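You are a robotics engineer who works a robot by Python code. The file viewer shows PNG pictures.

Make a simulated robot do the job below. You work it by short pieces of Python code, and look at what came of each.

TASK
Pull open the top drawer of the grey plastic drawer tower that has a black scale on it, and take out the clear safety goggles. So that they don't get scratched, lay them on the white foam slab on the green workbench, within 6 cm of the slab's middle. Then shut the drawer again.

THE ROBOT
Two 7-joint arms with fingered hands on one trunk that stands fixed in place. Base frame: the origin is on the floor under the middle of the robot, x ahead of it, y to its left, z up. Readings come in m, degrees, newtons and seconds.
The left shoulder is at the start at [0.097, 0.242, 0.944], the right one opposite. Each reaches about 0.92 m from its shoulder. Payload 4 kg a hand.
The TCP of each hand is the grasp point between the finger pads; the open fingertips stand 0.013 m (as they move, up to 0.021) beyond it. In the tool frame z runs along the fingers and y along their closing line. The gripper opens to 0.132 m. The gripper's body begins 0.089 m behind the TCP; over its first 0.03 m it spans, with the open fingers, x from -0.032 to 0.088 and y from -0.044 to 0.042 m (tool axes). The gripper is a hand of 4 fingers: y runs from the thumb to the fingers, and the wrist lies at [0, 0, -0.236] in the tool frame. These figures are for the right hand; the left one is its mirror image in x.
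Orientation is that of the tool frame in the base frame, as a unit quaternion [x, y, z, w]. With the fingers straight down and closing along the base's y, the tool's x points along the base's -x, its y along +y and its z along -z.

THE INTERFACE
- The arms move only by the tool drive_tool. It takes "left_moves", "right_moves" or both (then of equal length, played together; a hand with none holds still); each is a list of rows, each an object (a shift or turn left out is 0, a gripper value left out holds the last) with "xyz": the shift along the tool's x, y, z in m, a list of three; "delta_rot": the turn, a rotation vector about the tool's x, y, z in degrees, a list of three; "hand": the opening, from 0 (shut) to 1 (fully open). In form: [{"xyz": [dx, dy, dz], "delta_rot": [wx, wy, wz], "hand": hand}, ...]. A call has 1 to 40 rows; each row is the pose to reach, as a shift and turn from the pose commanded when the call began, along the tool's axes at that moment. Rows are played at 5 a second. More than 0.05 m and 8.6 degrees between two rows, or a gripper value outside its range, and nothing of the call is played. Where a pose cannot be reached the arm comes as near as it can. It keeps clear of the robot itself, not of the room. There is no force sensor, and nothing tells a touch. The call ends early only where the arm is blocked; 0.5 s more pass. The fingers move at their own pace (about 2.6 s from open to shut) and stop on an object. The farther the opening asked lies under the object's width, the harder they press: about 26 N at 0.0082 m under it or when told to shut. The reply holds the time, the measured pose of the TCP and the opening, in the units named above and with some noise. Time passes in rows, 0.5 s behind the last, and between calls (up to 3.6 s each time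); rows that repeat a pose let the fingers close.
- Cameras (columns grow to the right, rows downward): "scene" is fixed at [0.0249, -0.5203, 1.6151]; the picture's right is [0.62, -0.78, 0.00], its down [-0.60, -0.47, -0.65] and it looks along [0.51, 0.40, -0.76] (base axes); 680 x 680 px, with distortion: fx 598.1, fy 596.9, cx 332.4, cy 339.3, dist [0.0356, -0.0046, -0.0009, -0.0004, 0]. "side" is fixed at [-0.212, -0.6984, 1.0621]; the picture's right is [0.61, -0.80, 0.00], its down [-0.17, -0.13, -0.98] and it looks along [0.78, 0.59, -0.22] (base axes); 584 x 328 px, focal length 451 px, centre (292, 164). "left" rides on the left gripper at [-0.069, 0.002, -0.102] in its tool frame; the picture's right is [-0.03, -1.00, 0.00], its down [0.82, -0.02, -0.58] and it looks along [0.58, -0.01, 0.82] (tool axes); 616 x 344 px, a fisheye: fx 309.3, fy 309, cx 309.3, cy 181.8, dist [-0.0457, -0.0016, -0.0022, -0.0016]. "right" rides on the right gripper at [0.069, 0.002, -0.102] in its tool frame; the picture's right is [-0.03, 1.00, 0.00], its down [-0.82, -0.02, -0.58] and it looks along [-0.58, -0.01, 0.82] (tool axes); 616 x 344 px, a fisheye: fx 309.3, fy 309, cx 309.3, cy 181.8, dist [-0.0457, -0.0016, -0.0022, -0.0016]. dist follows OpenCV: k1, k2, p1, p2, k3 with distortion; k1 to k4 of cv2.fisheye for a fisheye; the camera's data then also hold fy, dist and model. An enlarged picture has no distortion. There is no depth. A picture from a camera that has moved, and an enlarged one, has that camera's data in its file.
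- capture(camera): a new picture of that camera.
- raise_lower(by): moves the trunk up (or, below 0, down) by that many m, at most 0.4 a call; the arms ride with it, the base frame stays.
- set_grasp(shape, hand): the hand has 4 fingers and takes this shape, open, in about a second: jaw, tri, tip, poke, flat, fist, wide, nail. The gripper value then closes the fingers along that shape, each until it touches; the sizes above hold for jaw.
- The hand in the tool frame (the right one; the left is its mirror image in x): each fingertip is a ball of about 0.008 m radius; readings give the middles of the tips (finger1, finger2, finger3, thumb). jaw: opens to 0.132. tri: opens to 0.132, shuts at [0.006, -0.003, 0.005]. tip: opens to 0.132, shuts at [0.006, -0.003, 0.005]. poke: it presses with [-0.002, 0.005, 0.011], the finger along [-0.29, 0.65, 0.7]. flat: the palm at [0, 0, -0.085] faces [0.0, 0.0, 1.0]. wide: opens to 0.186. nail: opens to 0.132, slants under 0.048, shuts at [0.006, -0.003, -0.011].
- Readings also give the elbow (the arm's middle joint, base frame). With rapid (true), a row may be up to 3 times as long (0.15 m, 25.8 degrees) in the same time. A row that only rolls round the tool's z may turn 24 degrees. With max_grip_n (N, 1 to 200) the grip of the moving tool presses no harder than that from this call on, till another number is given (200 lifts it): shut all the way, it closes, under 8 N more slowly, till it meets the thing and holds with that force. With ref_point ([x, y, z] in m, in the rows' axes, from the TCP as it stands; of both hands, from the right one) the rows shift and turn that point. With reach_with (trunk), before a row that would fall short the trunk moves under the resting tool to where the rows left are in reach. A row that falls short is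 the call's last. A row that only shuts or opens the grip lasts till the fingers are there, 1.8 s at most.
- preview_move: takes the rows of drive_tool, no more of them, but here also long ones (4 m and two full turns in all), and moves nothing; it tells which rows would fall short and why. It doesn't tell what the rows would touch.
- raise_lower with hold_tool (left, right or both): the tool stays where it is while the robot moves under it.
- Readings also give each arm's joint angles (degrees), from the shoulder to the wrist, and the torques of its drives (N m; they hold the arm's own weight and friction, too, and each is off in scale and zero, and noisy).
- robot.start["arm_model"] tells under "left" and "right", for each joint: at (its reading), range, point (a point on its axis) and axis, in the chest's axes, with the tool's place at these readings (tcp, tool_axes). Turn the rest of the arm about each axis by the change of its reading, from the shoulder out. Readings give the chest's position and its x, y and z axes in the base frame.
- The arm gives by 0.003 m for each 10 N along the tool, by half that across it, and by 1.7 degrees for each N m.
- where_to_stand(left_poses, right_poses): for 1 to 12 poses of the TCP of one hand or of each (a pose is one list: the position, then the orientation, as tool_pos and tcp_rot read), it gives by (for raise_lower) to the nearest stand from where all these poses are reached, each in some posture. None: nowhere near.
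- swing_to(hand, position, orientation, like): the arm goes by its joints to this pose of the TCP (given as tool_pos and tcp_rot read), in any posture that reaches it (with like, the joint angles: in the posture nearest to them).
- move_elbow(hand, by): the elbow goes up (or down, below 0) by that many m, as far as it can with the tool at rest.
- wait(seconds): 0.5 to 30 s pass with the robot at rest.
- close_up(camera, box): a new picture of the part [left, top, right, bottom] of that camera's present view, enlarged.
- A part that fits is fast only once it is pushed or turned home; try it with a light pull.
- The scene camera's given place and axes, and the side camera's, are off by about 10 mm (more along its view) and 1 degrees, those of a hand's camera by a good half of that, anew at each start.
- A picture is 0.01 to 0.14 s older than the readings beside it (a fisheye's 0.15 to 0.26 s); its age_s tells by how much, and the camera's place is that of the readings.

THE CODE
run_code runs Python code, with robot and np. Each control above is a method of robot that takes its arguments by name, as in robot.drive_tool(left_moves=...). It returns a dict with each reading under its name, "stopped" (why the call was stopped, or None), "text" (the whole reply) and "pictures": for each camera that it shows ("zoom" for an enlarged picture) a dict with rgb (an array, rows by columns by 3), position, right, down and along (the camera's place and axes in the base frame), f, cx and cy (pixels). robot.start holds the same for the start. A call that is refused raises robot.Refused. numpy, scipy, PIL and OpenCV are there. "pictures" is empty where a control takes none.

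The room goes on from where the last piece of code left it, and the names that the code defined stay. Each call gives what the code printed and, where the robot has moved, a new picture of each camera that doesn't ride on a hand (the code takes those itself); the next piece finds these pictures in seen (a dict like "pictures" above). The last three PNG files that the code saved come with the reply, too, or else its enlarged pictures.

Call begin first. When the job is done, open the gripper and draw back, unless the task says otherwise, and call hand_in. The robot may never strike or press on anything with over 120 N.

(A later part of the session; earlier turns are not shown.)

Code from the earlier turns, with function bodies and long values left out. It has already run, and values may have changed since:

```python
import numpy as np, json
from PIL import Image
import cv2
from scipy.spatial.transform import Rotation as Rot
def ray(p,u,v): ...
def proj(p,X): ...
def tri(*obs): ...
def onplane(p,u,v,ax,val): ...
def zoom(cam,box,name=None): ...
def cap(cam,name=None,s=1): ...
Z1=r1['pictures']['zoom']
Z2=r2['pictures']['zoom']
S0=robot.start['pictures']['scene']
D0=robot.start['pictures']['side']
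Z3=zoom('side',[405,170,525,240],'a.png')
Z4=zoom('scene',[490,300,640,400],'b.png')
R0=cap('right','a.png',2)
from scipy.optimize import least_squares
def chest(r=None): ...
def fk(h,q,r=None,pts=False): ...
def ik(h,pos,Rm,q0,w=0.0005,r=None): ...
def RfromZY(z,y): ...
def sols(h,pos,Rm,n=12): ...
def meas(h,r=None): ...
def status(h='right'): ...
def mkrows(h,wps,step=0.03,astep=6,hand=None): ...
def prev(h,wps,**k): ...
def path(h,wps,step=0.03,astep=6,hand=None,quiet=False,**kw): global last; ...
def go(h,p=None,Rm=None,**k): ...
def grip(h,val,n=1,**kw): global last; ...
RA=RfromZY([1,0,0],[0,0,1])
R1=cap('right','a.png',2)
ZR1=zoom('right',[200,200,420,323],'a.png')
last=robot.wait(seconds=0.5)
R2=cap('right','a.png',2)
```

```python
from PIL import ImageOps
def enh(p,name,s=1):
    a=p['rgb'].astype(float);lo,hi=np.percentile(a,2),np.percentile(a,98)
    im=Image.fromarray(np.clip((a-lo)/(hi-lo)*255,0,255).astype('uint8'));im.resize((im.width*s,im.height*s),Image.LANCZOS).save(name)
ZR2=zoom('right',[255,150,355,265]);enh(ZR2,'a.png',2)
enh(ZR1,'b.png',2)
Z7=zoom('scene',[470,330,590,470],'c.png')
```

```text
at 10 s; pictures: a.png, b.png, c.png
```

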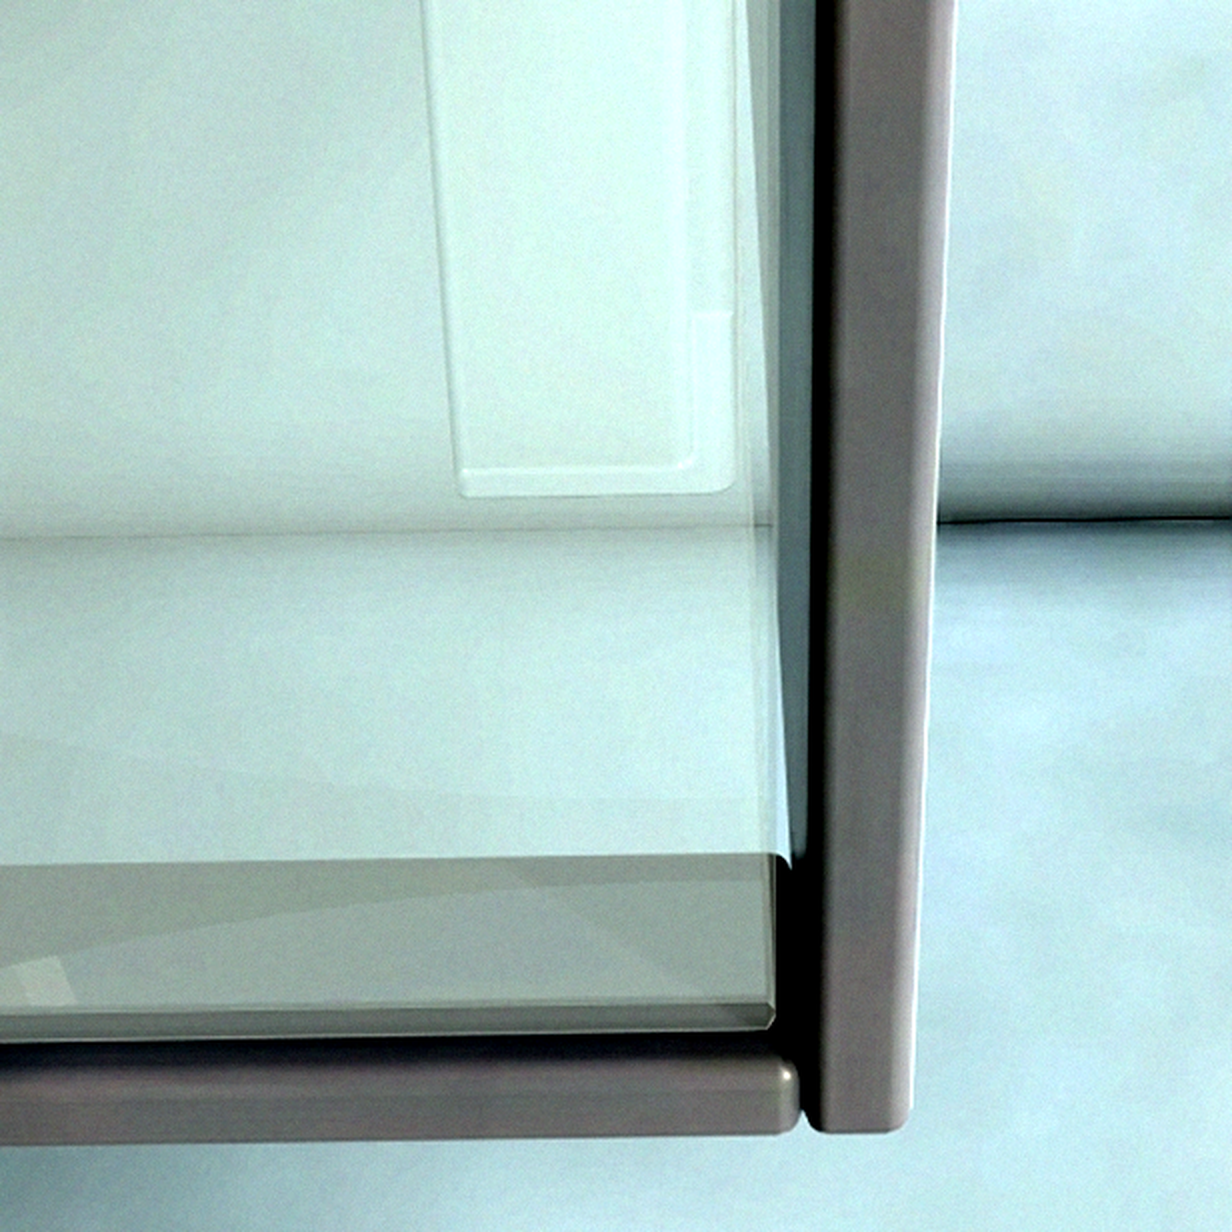

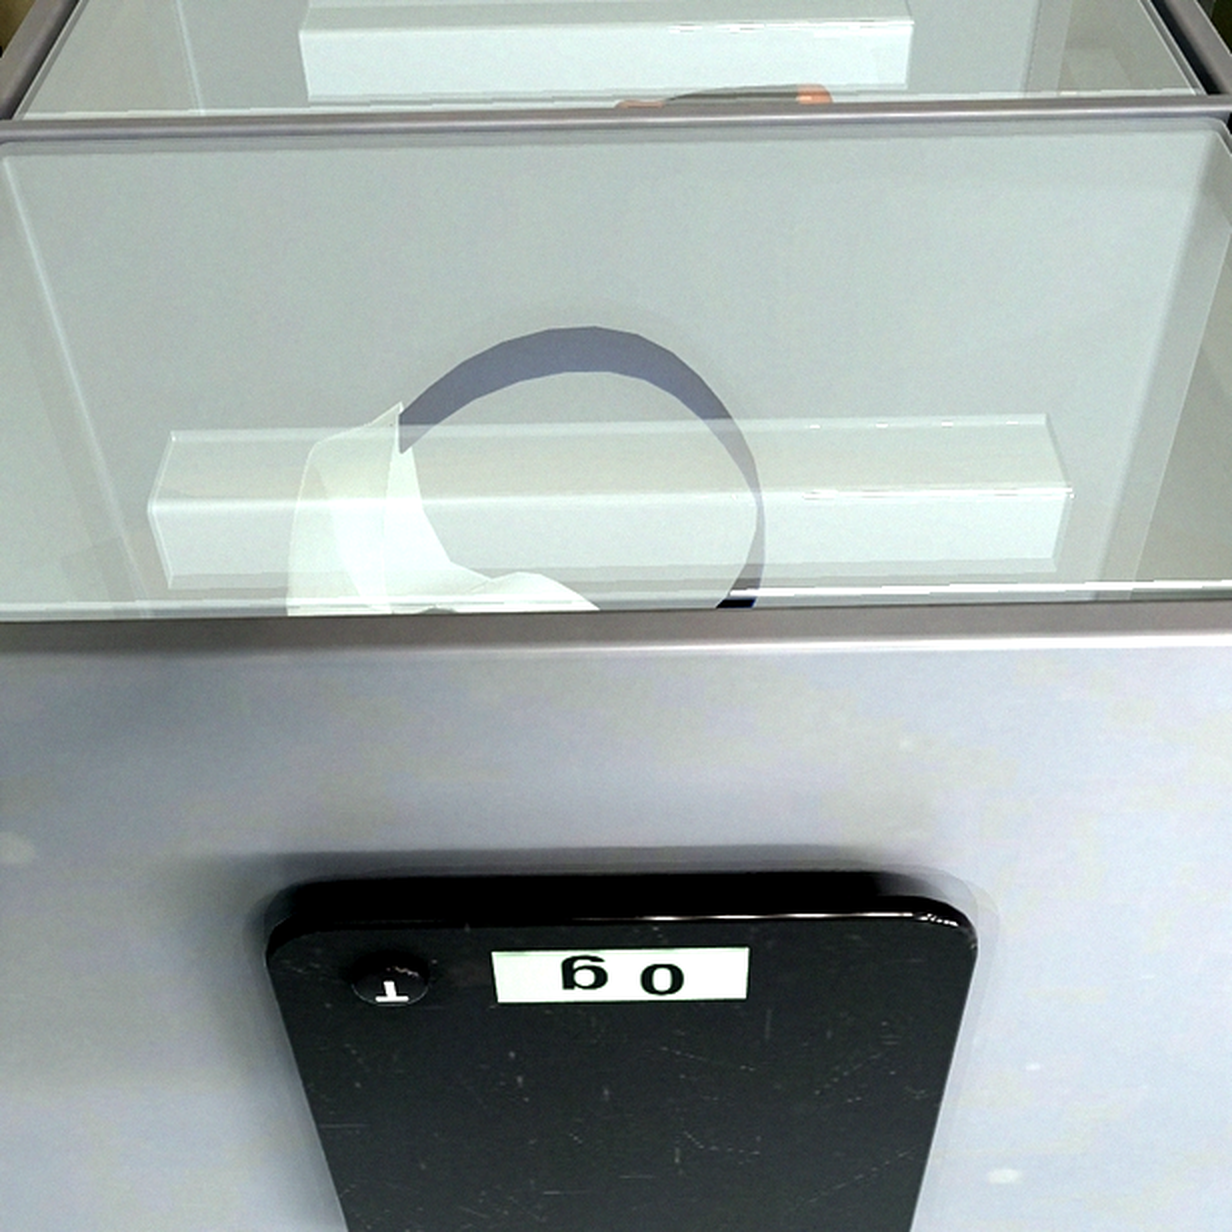

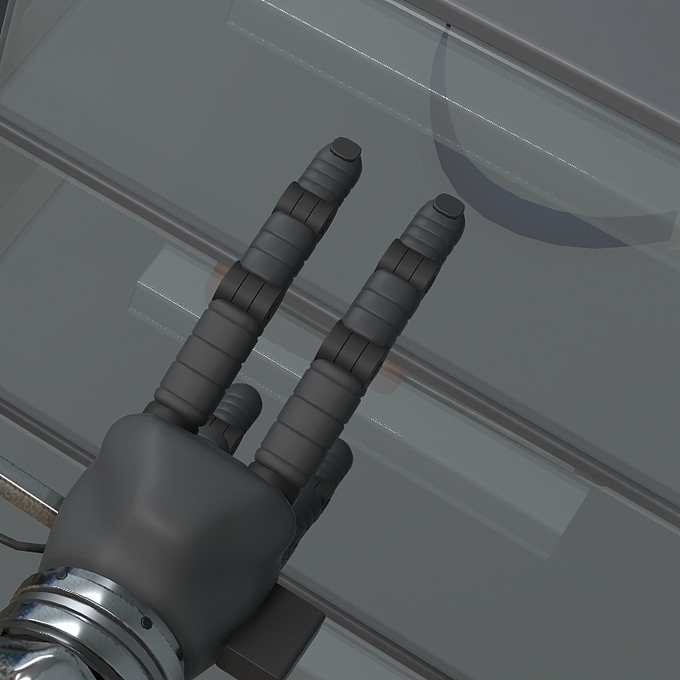

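```python
print('front top R',tri((ZR1,147/2,508/2),(ZR2,736/2,492/2)))
print('lip bottom R',tri((ZR1,171/2,431/2),(ZR2,460/2,498/2)))
print('root top R',tri((ZR1,170/2,590/2),(ZR2,735/2,312/2)))
print('tower top R',tri((R0,388/2,676/2),(ZR2,912/2,1132/2)))
print('lip bottom R 3',tri((ZR1,171/2,431/2),(ZR2,460/2,498/2),(R0,486/2,637/2)))
X,_=tri((ZR1,147/2,508/2),(ZR2,736/2,492/2))
print('front top L',onplane(ZR1,1073/2,490/2,2,X[2]),'R',onplane(ZR1,147/2,508/2,2,X[2]))
print('scale display',tri((ZR1,492/2,952/2),(Z4,541,158)),tri((ZR1,749/2,947/2),(Z4,393,88)))
```

```text
front top R (array([ 0.7777, -0.5262,  0.7748]), [0.0001, 0.0001])
lip bottom R (array([ 0.7785, -0.5269,  0.7504]), [0.0002, 0.0002])
root top R (array([ 0.8049, -0.5261,  0.7751]), [0.0001, 0.0001])
tower top R (array([ 0.8066, -0.6417,  0.7963]), [0.0027, 0.0027])
lip bottom R 3 (array([ 0.7792, -0.5277,  0.7504]), [0.0009, 0.0001, 0.001])
front top L [ 0.7772 -0.3233  0.7748] R [ 0.7778 -0.5261  0.7748]
scale display (array([ 0.944 , -0.4556,  0.7906]), [0.006, 0.006]) (array([ 0.9635, -0.3863,  0.777 ]), [0.0024, 0.0024])
at 10 s; pictures: none, as the robot has not moved
```

```python
def tips(h='right',r=None):
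    p,Rm=meas(h,r);return p+np.array((r or last)[h+'_fingertips'])@Rm.T
def overlay(p,pts,name,s=2,rad=None):
    im=cv2.resize(p['rgb'],None,fx=s,fy=s,interpolation=cv2.INTER_CUBIC)
    for X,uv in zip(pts,proj(p,np.array(pts))):
        c=(int((uv[0]+.5)*s),int((uv[1]+.5)*s))
        cv2.drawMarker(im,c,(255,0,0),cv2.MARKER_CROSS,8,1)
        if rad: cv2.circle(im,c,int(s*p['f']*rad/np.linalg.norm(X-p['position'])),(255,255,0),1)
    Image.fromarray(im).save(name)
overlay(R2,tips(),'a.png',2,0.008)
overlay(Z7,tips(),'b.png',1,0.008)
print(proj(R2,tips())*2)
```

```text
[[964.0627 262.056 ]
 [925.3713 388.7564]
 [329.7855 400.8399]
 [292.5768 275.1373]]
at 10 s; pictures: a.png, b.png
```

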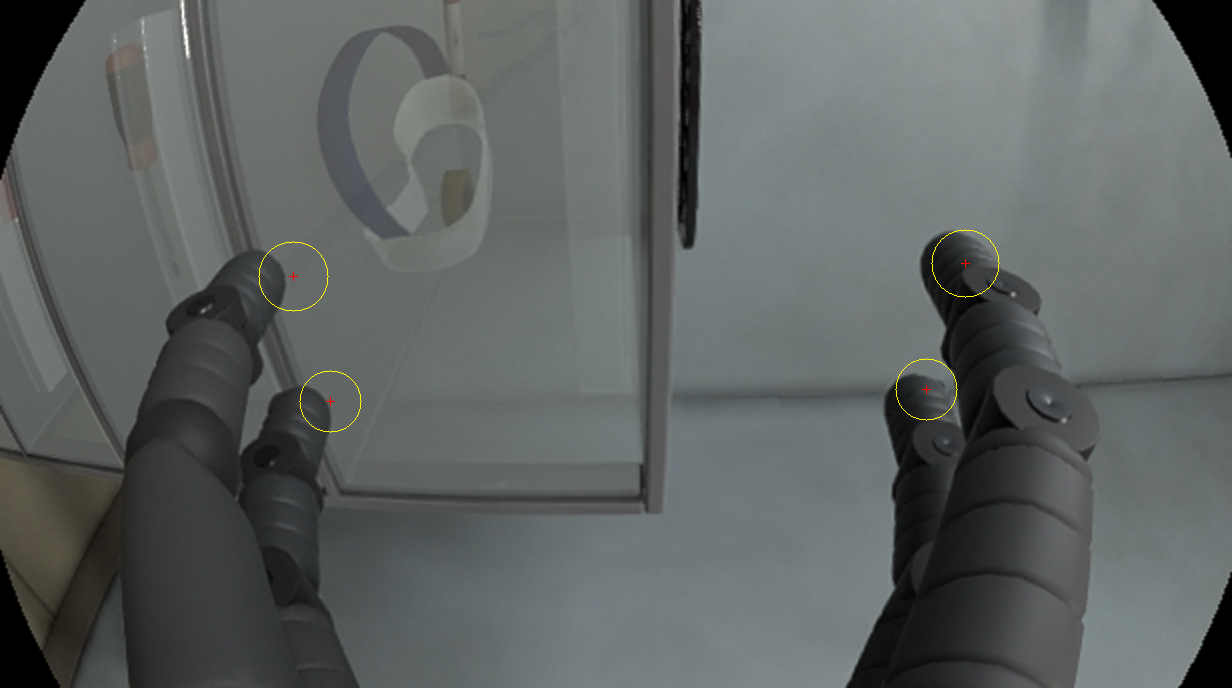

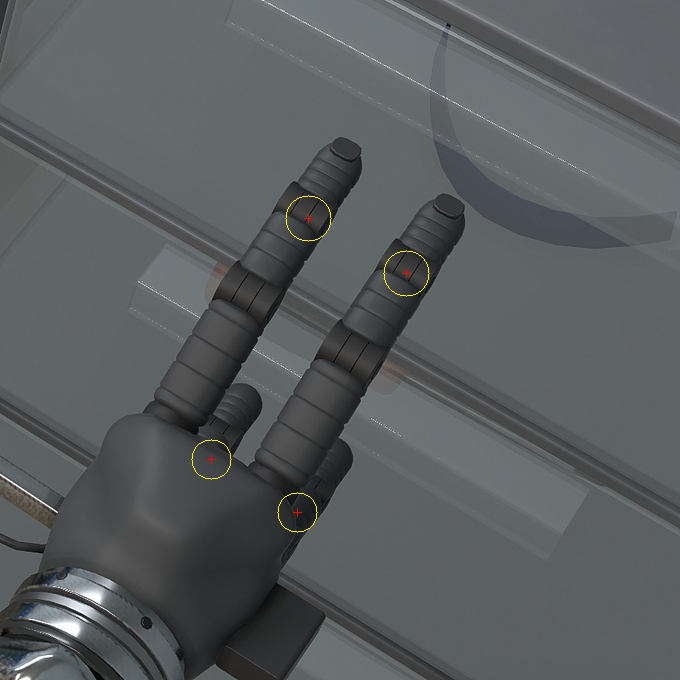

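```python
T_open=tips();P_open=meas('right')
ZA=zoom('right',[90,105,200,235]);ZB=zoom('right',[420,100,530,230])
im=np.hstack([ZA['rgb'],ZB['rgb']]);Image.fromarray(np.clip(im*1.8,0,255).astype('uint8')).save('a.png')
grip('right',0.45,n=3)
last=robot.wait(seconds=0.5)
T_mid=tips();P_mid=meas('right')
print(last['right_fingertips'])
R3=cap('right','b.png',2)
```

```text
t 12.3 right pos [ 0.6595 -0.4208  0.7733] err mm [-0.5 -0.8  3.3] ang err [-0.2  0.1 -0.2] w 0.0592 stopped None
  q [-47.5, 105.4, 30.0, 117.4, -42.9, -53.0, 135.0] tau [8.29, 4.48, 5.2, 0.66, -0.47, -0.55, 0.11] elbow [0.2058, -0.5821, 0.9609] chest [0.0791, -0.0003, 0.9478]
[[0.018, 0.0386, 0.0046], [-0.018, 0.0381, 0.0057], [-0.0177, -0.0381, 0.005], [0.0182, -0.0367, 0.0046]]
at 13 s; pictures: scene, side, a.png, b.png
```

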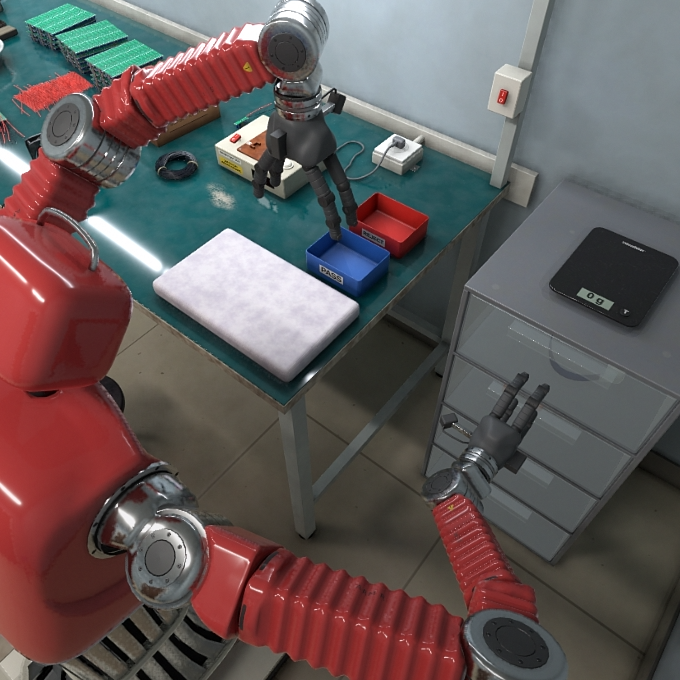

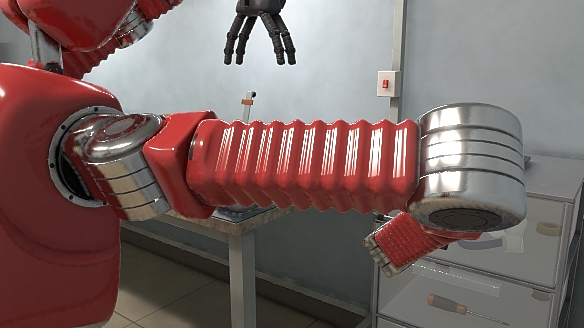

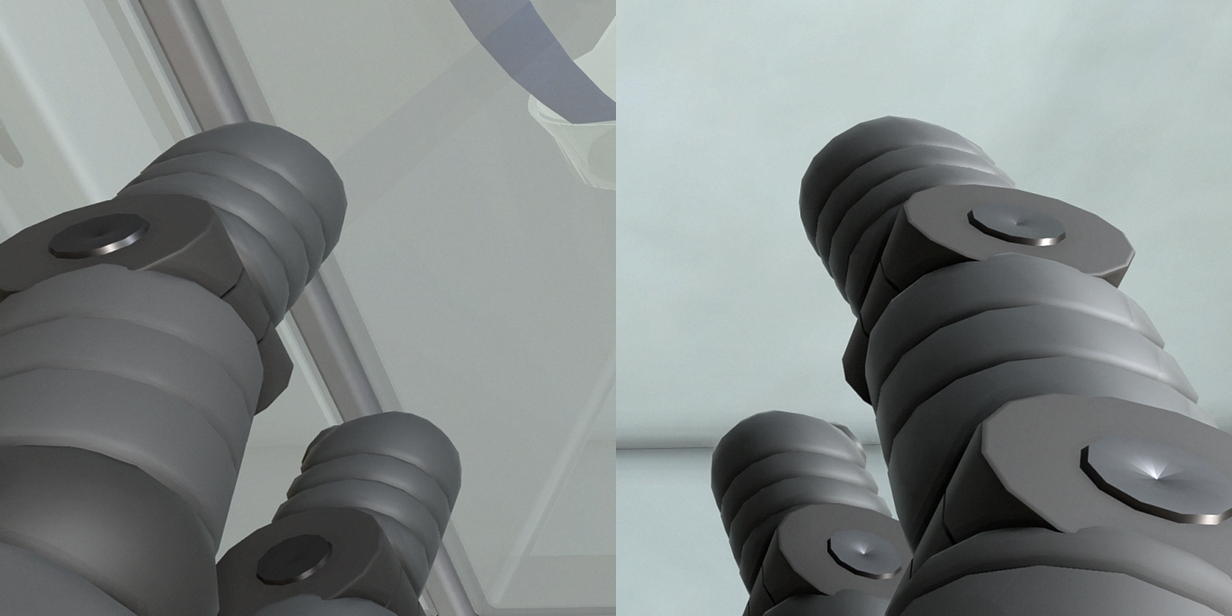

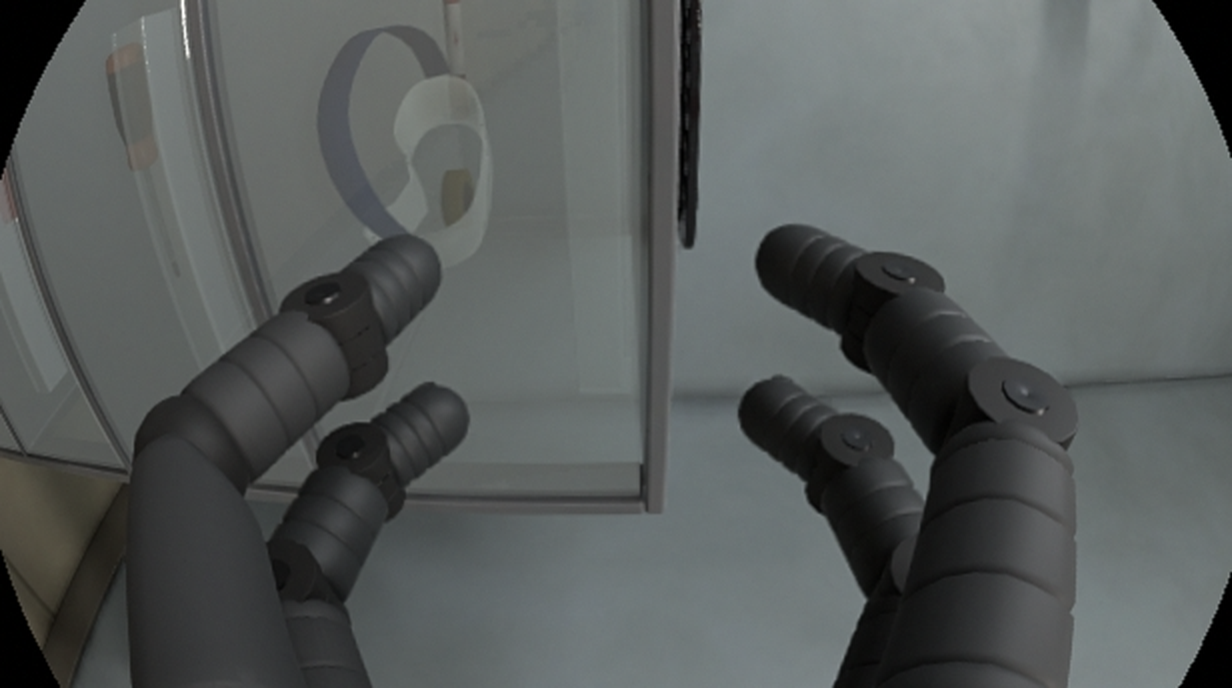

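```python
def cor(p,d):
    M=np.stack([p['right'],p['down'],p['along']],1)
    q=dict(p);q['position']=np.array(p['position'])+M@d[:3]
    M2=M@Rot.from_rotvec(d[3:]).as_matrix();q['right'],q['down'],q['along']=M2.T
    return q
def h2(u,v): return (u/2-0.25,v/2-0.25)
To=P_open[0]+np.array([[.018,.074,.005],[-.018,.074,.005],[-.018,-.074,.005],[.018,-.074,.005]])@P_open[1].T
Tm=P_mid[0]+np.array([[.018,.0378,.005],[-.018,.0378,.005],[-.018,-.0378,.005],[.018,-.0378,.005]])@P_mid[1].T
known=[('right',R2,h2(*uv),X) for uv,X in zip([(953,264),(915,405),(299,417),(252,284)],To)]
known+=[('right',R3,h2(*uv),X) for uv,X in zip([(791,260),(770,410),(437,415),(405,270)],Tm)]
known+=[('scene',Z7,uv,X) for uv,X in zip([(340,160),(443,217),(333,457),(243,402)],To)]
pts={
'hFTR':[('right',ZR1,h2(147,508)),('right',ZR2,h2(736,492)),('side',Z3,(499,145))],
'hLBR':[('right',ZR1,h2(171,431)),('right',ZR2,h2(460,498)),('right',R0,h2(486,637)),('scene',Z4,(536,521)),('side',Z3,(494,191))],
'hRoot':[('right',ZR1,h2(170,590)),('right',ZR2,h2(735,312)),('side',Z3,(510,128))],
'hFTL':[('right',ZR1,h2(1073,490)),('scene',Z4,(85,235)),('side',Z3,(69,72))],
'hLBL':[('right',ZR1,h2(1046,414)),('scene',Z4,(75,270)),('side',Z3,(69,115)),('right',R0,h2(679,640))],
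'dispA':[('right',ZR1,h2(492,952)),('scene',Z4,(541,158))],
'dispB':[('right',ZR1,h2(749,947)),('scene',Z4,(393,88))],
'towerBR':[('right',R0,h2(493,290)),('right',R1,h2(494,144)),('scene',S0,(553,564))],
'towerTL':[('scene',Z1,(121,303)),('side',Z2,(245,65)),('right',R0,h2(787,678))],
'towerBackL':[('scene',Z1,(378,27)),('side',Z2,(343,24))],
'bench':[('scene',S0,(284,407)),('side',D0,(239,222))],
'tile':[('right',R0,h2(630,262)),('right',R1,h2(654,107)),('scene',S0,(453,515))],
}
cams=['right','scene','side'];names=list(pts)
X0=np.array([tri(*[(p,*uv) for c,p,uv in pts[n]])[0] for n in names])
def res(x,verbose=False):
    D={c:x[6*i:6*i+6] for i,c in enumerate(cams)};Xs=x[18:].reshape(-1,3);out=[]
    for c in cams:
        s=0.6 if c=='right' else 1
        out+=list(D[c][:3]/(0.008*s))+list(D[c][3:]/(0.015*s))
    def e(c,p,uv,X,sig):
        o,d=ray(cor(p,D[c]),*uv);v=X-o;L=np.linalg.norm(v)
        r=(v/L-d)*L/np.hypot(sig,L*0.002)
        if verbose: print(c,((v/L-d)*L*1000).round(1))
        return list(r)
    for c,p,uv,X in known: out+=e(c,p,uv,X,0.0008)
    for n,X in zip(names,Xs):
        if verbose: print(n,X)
        for c,p,uv in pts[n]: out+=e(c,p,uv,X,0.001)
    return np.array(out)
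s=least_squares(res,np.r_[np.zeros(18),X0.ravel()],loss='soft_l1')
res(s.x,True);DC={c:s.x[6*i:6*i+6] for i,c in enumerate(cams)};print(DC)
```

```text
right [-0.5 -0.8  0.2]
right [0.2 0.3 0.2]
right [0.7 0.3 0.6]
right [ 0.1 -0.6  0.6]
right [-0.4 -0.5  0.5]
right [-0.   0.2  0.6]
right [-0.1  0.  -0.3]
right [-0.5 -0.5 -0.7]
scene [ 0.  -2.3 -0.3]
scene [-0.2 -1.4 -0.3]
scene [1.4 0.3 1. ]
scene [ 1.4 -0.5  0.9]
hFTR [ 0.7678 -0.5156  0.7811]
right [-0.6 -1.2 -0.1]
right [ 0.5  0.6 -0. ]
side [-0.1  1.1  0.5]
hLBR [ 0.7682 -0.5165  0.7583]
right [-0.7 -1.6  0. ]
right [ 0.2  0.3 -0.1]
right [0.8 1.3 0.9]
scene [-0.4  0.5 -0.3]
side [-0.3 -0.  -0.8]
hRoot [ 0.7933 -0.5154  0.7817]
right [-0.6 -1.1 -0.2]
right [0.5 0.8 0.2]
side [-0.1  0.3 -0.2]
hFTL [ 0.7644 -0.3223  0.7838]
right [-0.1  0.  -0.1]
scene [-0.1  1.   0.1]
side [ 0.4 -0.9  0.2]
hLBL [ 0.7653 -0.3227  0.7608]
right [-0.1 -0.3 -0.3]
scene [-0.3  1.2 -0. ]
side [ 0.  -0.6 -0.6]
right [0.4 0.4 0.8]
dispA [ 0.8801 -0.4478  0.8177]
right [-0.1 -0.3 -0.1]
scene [0.4 1.6 0.6]
dispB [ 0.8756 -0.3882  0.8198]
right [-0.  -0.2 -0. ]
scene [0.  1.  0.2]
towerBR [ 0.7926 -0.6304 -0.0065]
right [ 0.9  3.6 -0.4]
right [ 0.2 -4.1  0.9]
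scene [-2.6  1.1 -1.3]
towerTL [ 0.784  -0.2151  0.8045]
scene [0.1 0.3 0.1]
side [ 0.5 -0.5  1. ]
right [-0.2  0.1 -0.5]
towerBackL [ 1.1877 -0.2183  0.8064]
scene [ 0.2 -0.5  0.1]
side [-0.2  0.6 -0.1]
bench [ 0.3939 -0.1073  0.7577]
scene [ 0.2 -0.2 -0. ]
side [-0.1  0.2  0. ]
tile [ 0.7374 -0.3593  0.    ]
right [1.3 1.9 0.7]
right [-0.1 -0.3 -0. ]
scene [-2.4 -2.9 -1.3]
{'right': array([ 0.0062, -0.0039,  0.0054, -0.0097,  0.0013, -0.0012]), 'scene': array([ 0.0034, -0.0163, -0.0037, -0.0373, -0.0174, -0.0057]), 'side': array([0.0011, 0.0006, 0.0015, 0.0016, 0.0014, 0.0083])}
at 13 s; pictures: none, as the robot has not moved
```

```python
def C(p,cam='right'): return cor(p,DC[cam])
go('right',[0.715,-0.42,0.767],RA,step=0.02)
last=robot.wait(seconds=0.5)
R4=cap('right','a.png',2)
uv=proj(C(R4),[0.768,-0.515,0.77])[0];print(uv)
ZR4=zoom('right',[int(uv[0]-55),int(uv[1]-55),int(uv[0]+55),int(uv[1]+55)]);enh(ZR4,'b.png',2)
print(proj(C(ZR4),[[0.7678,-0.5156,0.7811],[0.7682,-0.5165,0.7583],[0.7933,-0.5154,0.7817]])*2)
```

```text
t 13.9 right pos [ 0.7141 -0.42    0.768 ] err mm [-0.9  0.   1. ] ang err [-0.2  0.1 -0.2] w 0.0591 stopped None
  q [-52.2, 114.9, 33.6, 107.4, -40.5, -52.6, 141.5] tau [10.57, 3.34, 5.03, -0.31, -0.29, -0.62, 0.07] elbow [0.2603, -0.5574, 0.9771] chest [0.0789, -0.0003, 0.9479]
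[304.0634 244.4933]
[[784.8428 591.6325]
 [449.5599 600.5703]
 [783.9144 329.7752]]
at 14 s; pictures: scene, side, a.png, b.png
```

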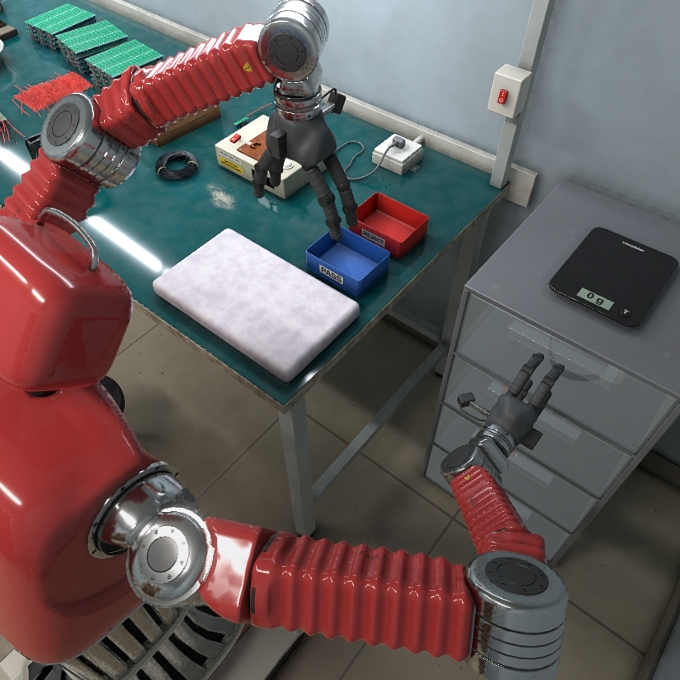

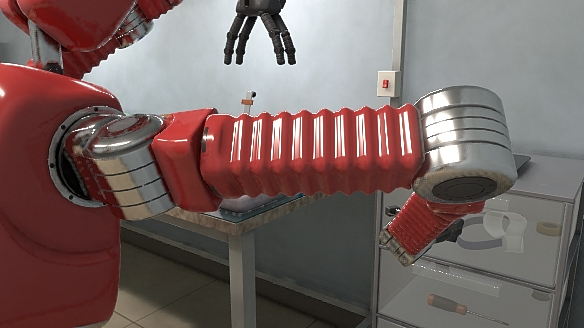

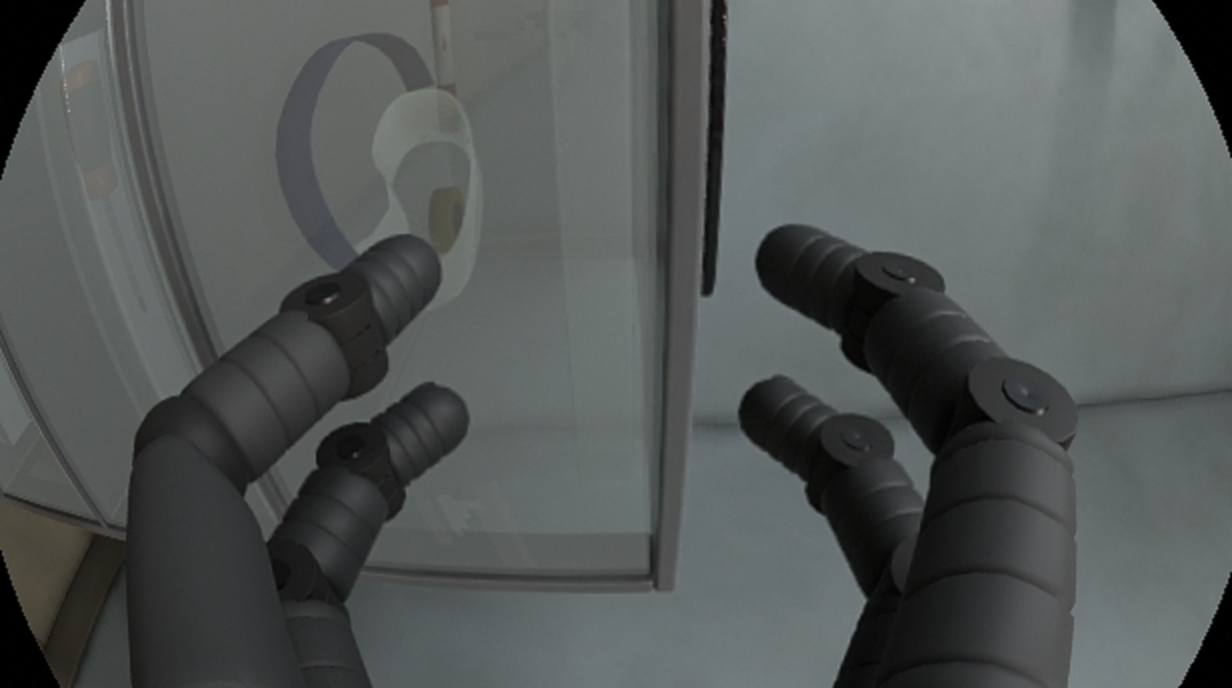

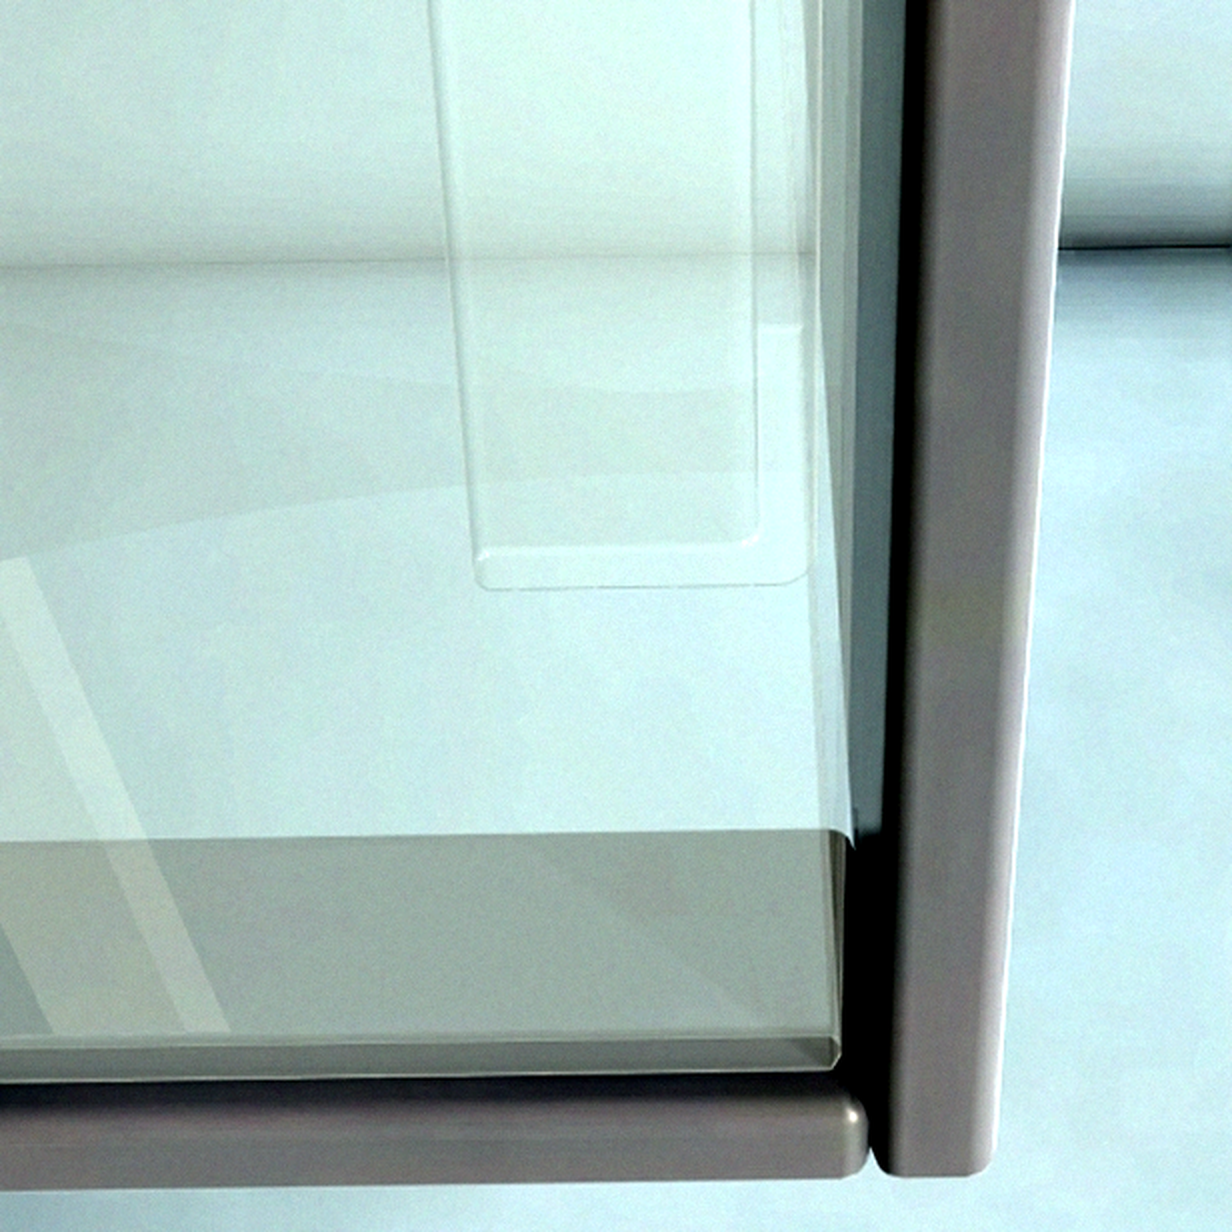

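```python
pts['hFTR'].append(('right',ZR4,h2(808,584)));pts['hLBR'].append(('right',ZR4,h2(477,591)));pts['hRoot'].append(('right',ZR4,h2(803,324)))
s=least_squares(res,s.x,loss='soft_l1');DC={c:s.x[6*i:6*i+6] for i,c in enumerate(cams)}
print(dict(zip(names,s.x[18:].reshape(-1,3))))
go('right',[0.775,-0.419,0.771],RA,step=0.01)
last=robot.wait(seconds=0.5);status()
R5=cap('right','a.png',2)
Z8=zoom('scene',[500,310,620,430],'b.png')
```

```text
{'hFTR': array([ 0.7675, -0.5152,  0.7819]), 'hLBR': array([ 0.7679, -0.5162,  0.7592]), 'hRoot': array([ 0.7929, -0.515 ,  0.7825]), 'hFTL': array([ 0.7637, -0.3225,  0.7851]), 'hLBL': array([ 0.7648, -0.3227,  0.762 ]), 'dispA': array([ 0.88  , -0.4477,  0.8183]), 'dispB': array([ 0.8755, -0.3882,  0.8205]), 'towerBR': array([ 0.7938, -0.6289, -0.0055]), 'towerTL': array([ 0.7832, -0.2152,  0.806 ]), 'towerBackL': array([ 1.188 , -0.218 ,  0.8076]), 'bench': array([ 0.3931, -0.1081,  0.7594]), 'tile': array([ 0.7386, -0.3579,  0.0014])}
t 16.1 right pos [ 0.7741 -0.4193  0.7736] err mm [-0.9 -0.3  2.6] ang err [-0.2  0.1 -0.2] w 0.0591 stopped None
  q [-55.9, 123.0, 37.3, 95.9, -38.2, -49.0, 146.6] tau [11.88, 3.05, 5.21, -1.84, -0.21, -0.6, 0.08] elbow [0.3044, -0.5311, 0.9765] chest [0.0792, -0.0003, 0.9478]
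t 16.6 right pos [ 0.7739 -0.4191  0.7734] err mm [-1.1 -0.1  2.4] ang err [-0.2  0.1 -0.2] w 0.0591 stopped None
  q [-55.9, 123.0, 37.2, 95.9, -38.1, -49.0, 146.5] tau [12.42, 2.7, 5.12, -1.54, -0.29, -0.66, 0.1] elbow [0.3065, -0.5286, 0.9786] chest [0.0792, -0.0003, 0.9478]
at 17 s; pictures: scene, side, a.png, b.png
```

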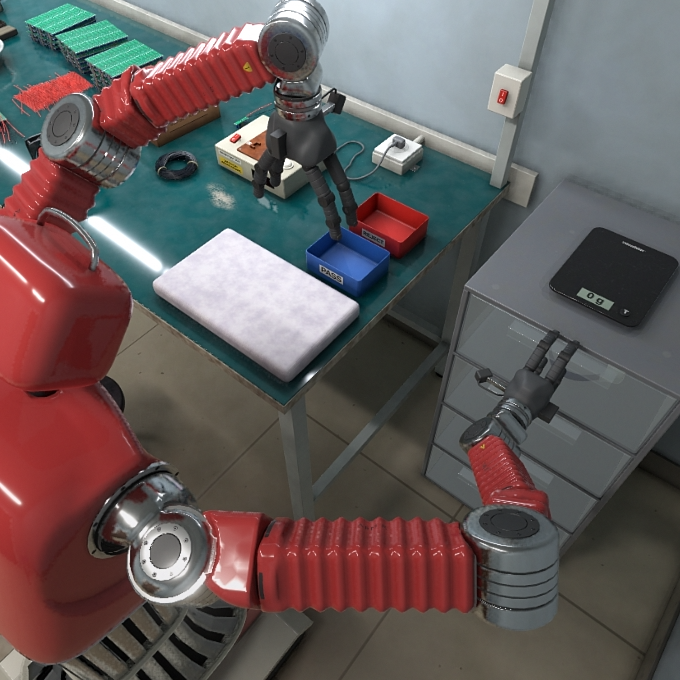

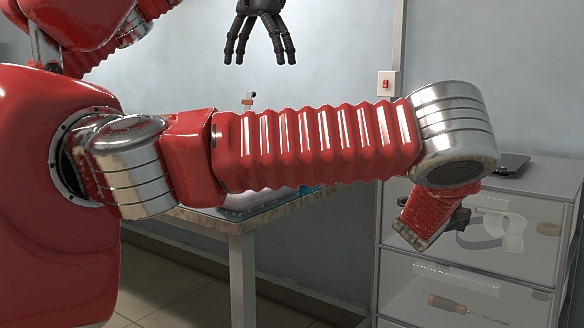

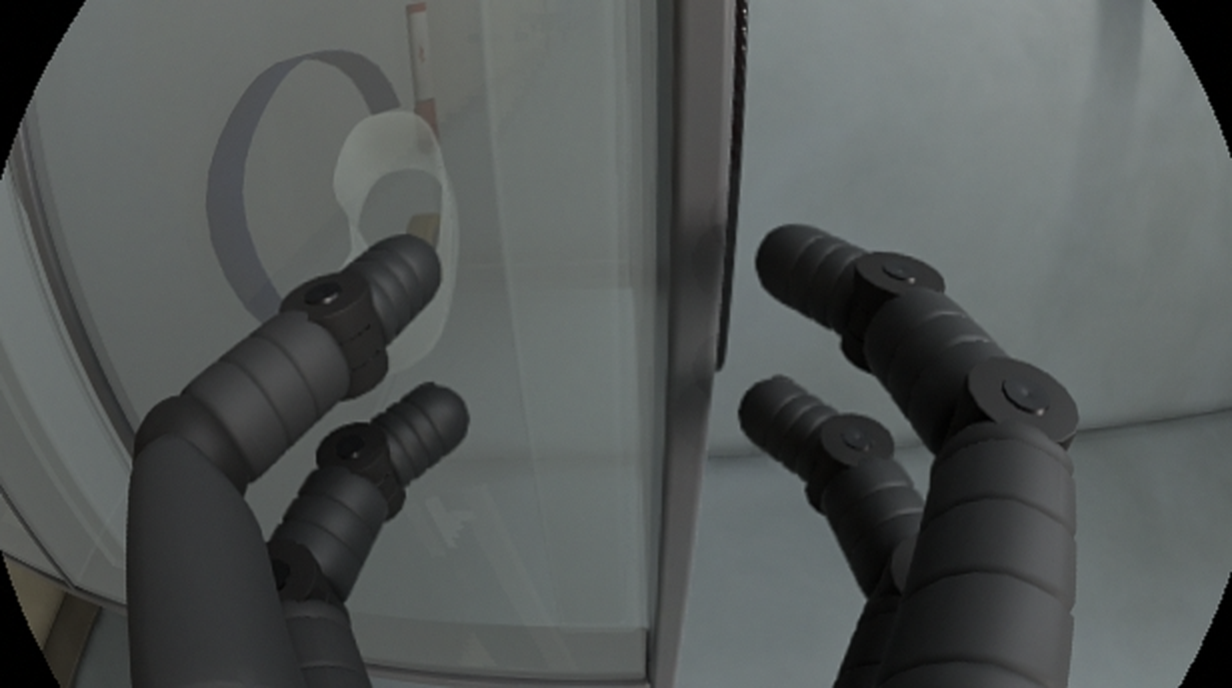

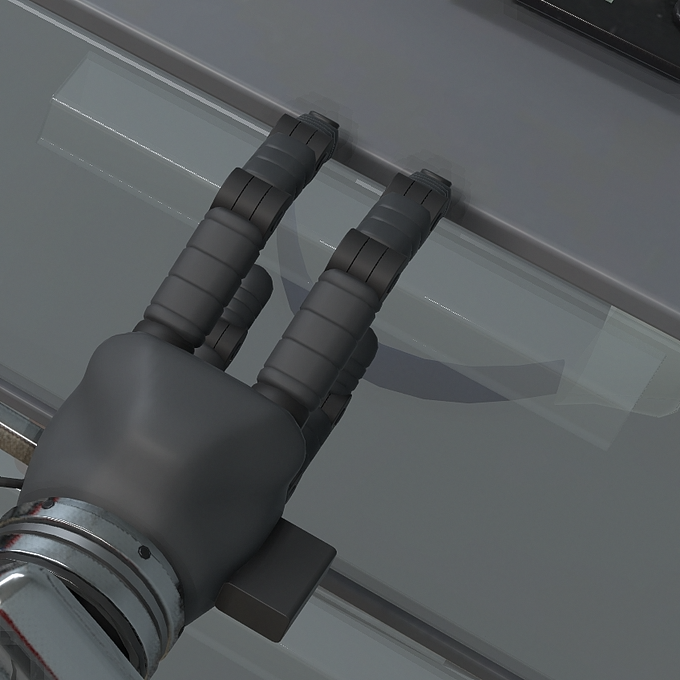

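```python
go('right',[0.773,-0.419,0.769],RA,step=0.01)
grip('right',0.27,n=2,max_grip_n=20)
print(tips())
grip('right',0.0,n=2,max_grip_n=20)
last=robot.wait(seconds=0.5);status()
print(last['right_fingertips']);print(tips())
R6=cap('right','a.png',2)
Z8=zoom('scene',[500,310,620,430],'b.png')
```

```text
t 17.0 right pos [ 0.7726 -0.4191  0.7703] err mm [-0.4 -0.1  1.3] ang err [-0.2  0.1 -0.2] w 0.0591 stopped None
  q [-56.1, 122.8, 37.2, 96.0, -38.4, -49.2, 146.6] tau [12.48, 2.67, 5.1, -1.43, -0.39, -0.65, 0.13] elbow [0.3023, -0.5288, 0.9787] chest [0.0792, -0.0003, 0.9478]
t 18.2 right pos [ 0.7698 -0.419   0.7695] err mm [-3.2  0.   0.5] ang err [-0.2  0.1 -0.2] w 0.0357 stopped None
  q [-56.2, 122.8, 37.2, 96.1, -38.5, -49.3, 146.6] tau [12.0, 2.66, 5.17, -1.69, -0.28, -0.66, 0.11] elbow [0.3028, -0.5277, 0.9776] chest [0.0792, -0.0003, 0.9478]
[[ 0.7745 -0.4015  0.7943]
 [ 0.7748 -0.4368  0.7942]
 [ 0.7746 -0.4376  0.7438]
 [ 0.7745 -0.4009  0.7433]]
t 19.7 right pos [ 0.7747 -0.4192  0.772 ] err mm [ 1.7 -0.2  3. ] ang err [-0.3 -0.3  0.1] w 0.0198 stopped None
  q [-56.6, 123.1, 37.5, 95.4, -39.1, -49.5, 147.1] tau [11.15, 2.51, 4.66, -0.79, -0.14, -0.57, 0.22] elbow [0.3052, -0.5288, 0.9762] chest [0.0796, -0.0003, 0.9478]
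t 20.2 right pos [ 0.7748 -0.4192  0.7723] err mm [ 1.8 -0.2  3.3] ang err [-0.2 -0.7  0.2] w 0.0198 stopped None
  q [-56.8, 123.1, 37.5, 95.3, -39.6, -49.7, 147.5] tau [11.03, 2.27, 4.64, -0.36, -0.26, -0.45, 0.24] elbow [0.3061, -0.5286, 0.9756] chest [0.0796, -0.0004, 0.9478]
[[0.0185, 0.0145, 0.0031], [-0.0179, 0.0144, 0.0029], [-0.0178, -0.015, 0.0042], [0.0176, -0.0171, 0.005]]
[[ 0.7777 -0.4006  0.7868]
 [ 0.7776 -0.437   0.7868]
 [ 0.7793 -0.437   0.7574]
 [ 0.7799 -0.4016  0.7552]]
at 20 s; pictures: scene, side, a.png, b.png
```

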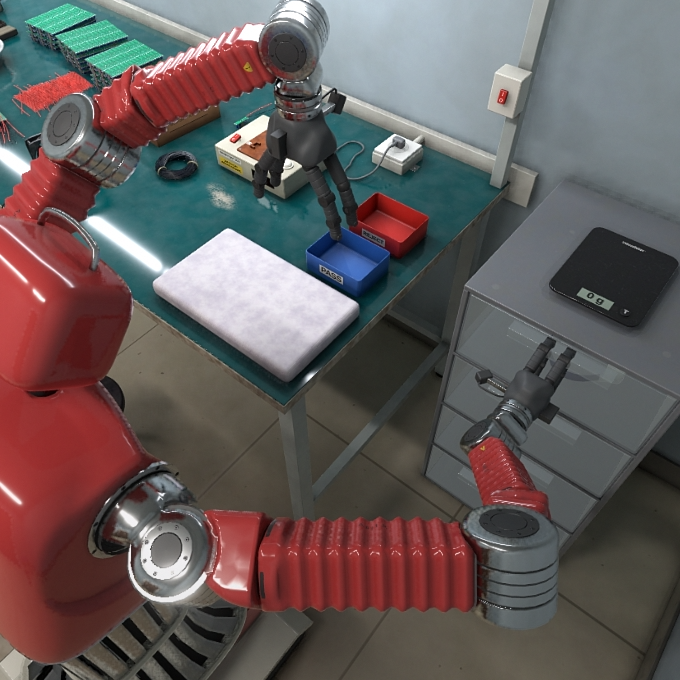

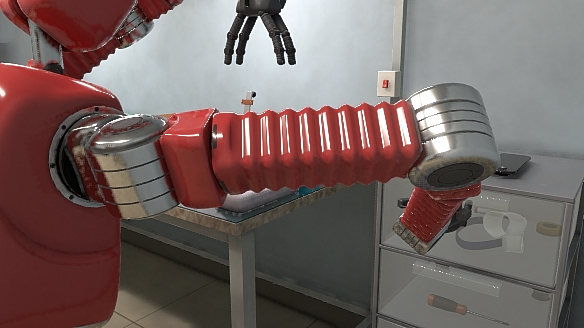

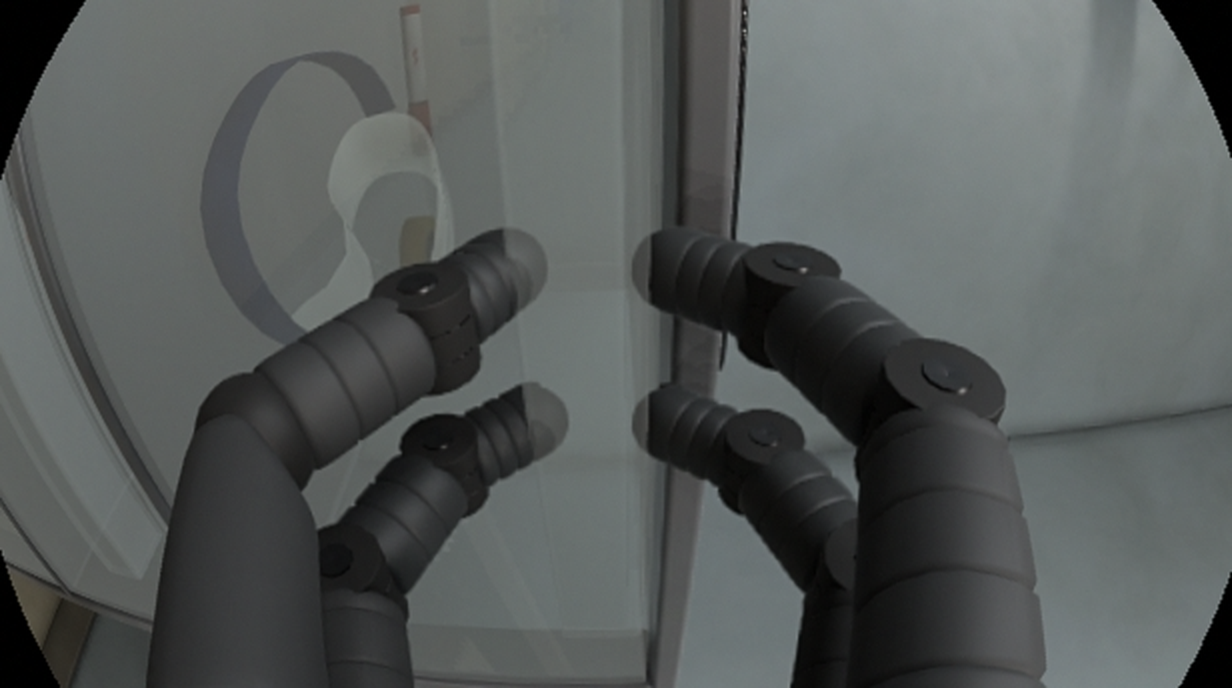

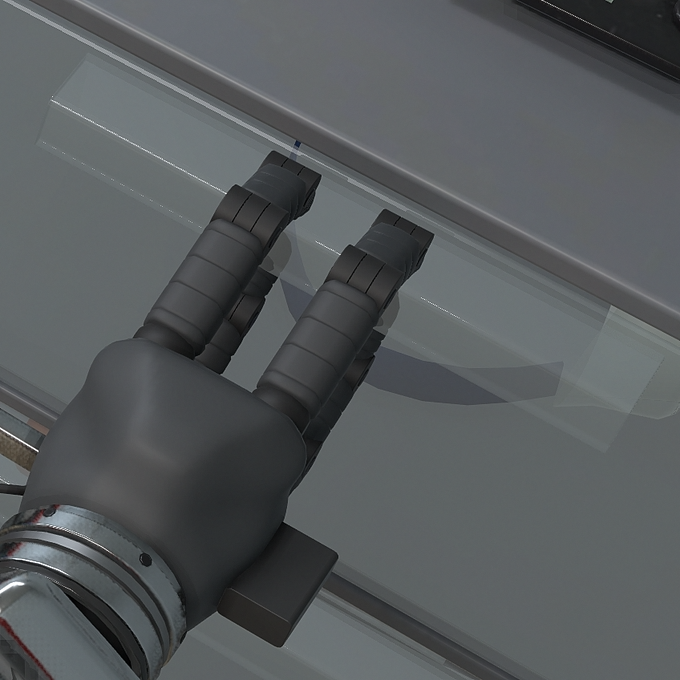

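```python
go('right',[0.713,-0.419,0.770],RA,step=0.006)
print(last['right_fingertips'])
R7=cap('right','a.png',2)
```

```text
t 22.8 right pos [ 0.7125 -0.4189  0.7725] err mm [-0.5  0.1  2.5] ang err [-0.2 -0.9  0.3] w 0.0195 stopped None
  q [-53.0, 114.2, 34.7, 107.5, -41.7, -52.8, 141.3] tau [9.79, 2.88, 4.61, 0.78, -0.17, -0.46, 0.22] elbow [0.2586, -0.5583, 0.9755] chest [0.0793, -0.0004, 0.9478]
[[0.0185, 0.0145, 0.0031], [-0.0179, 0.0144, 0.0029], [-0.0178, -0.015, 0.0042], [0.0176, -0.0171, 0.005]]
at 23 s; pictures: scene, side, a.png
```

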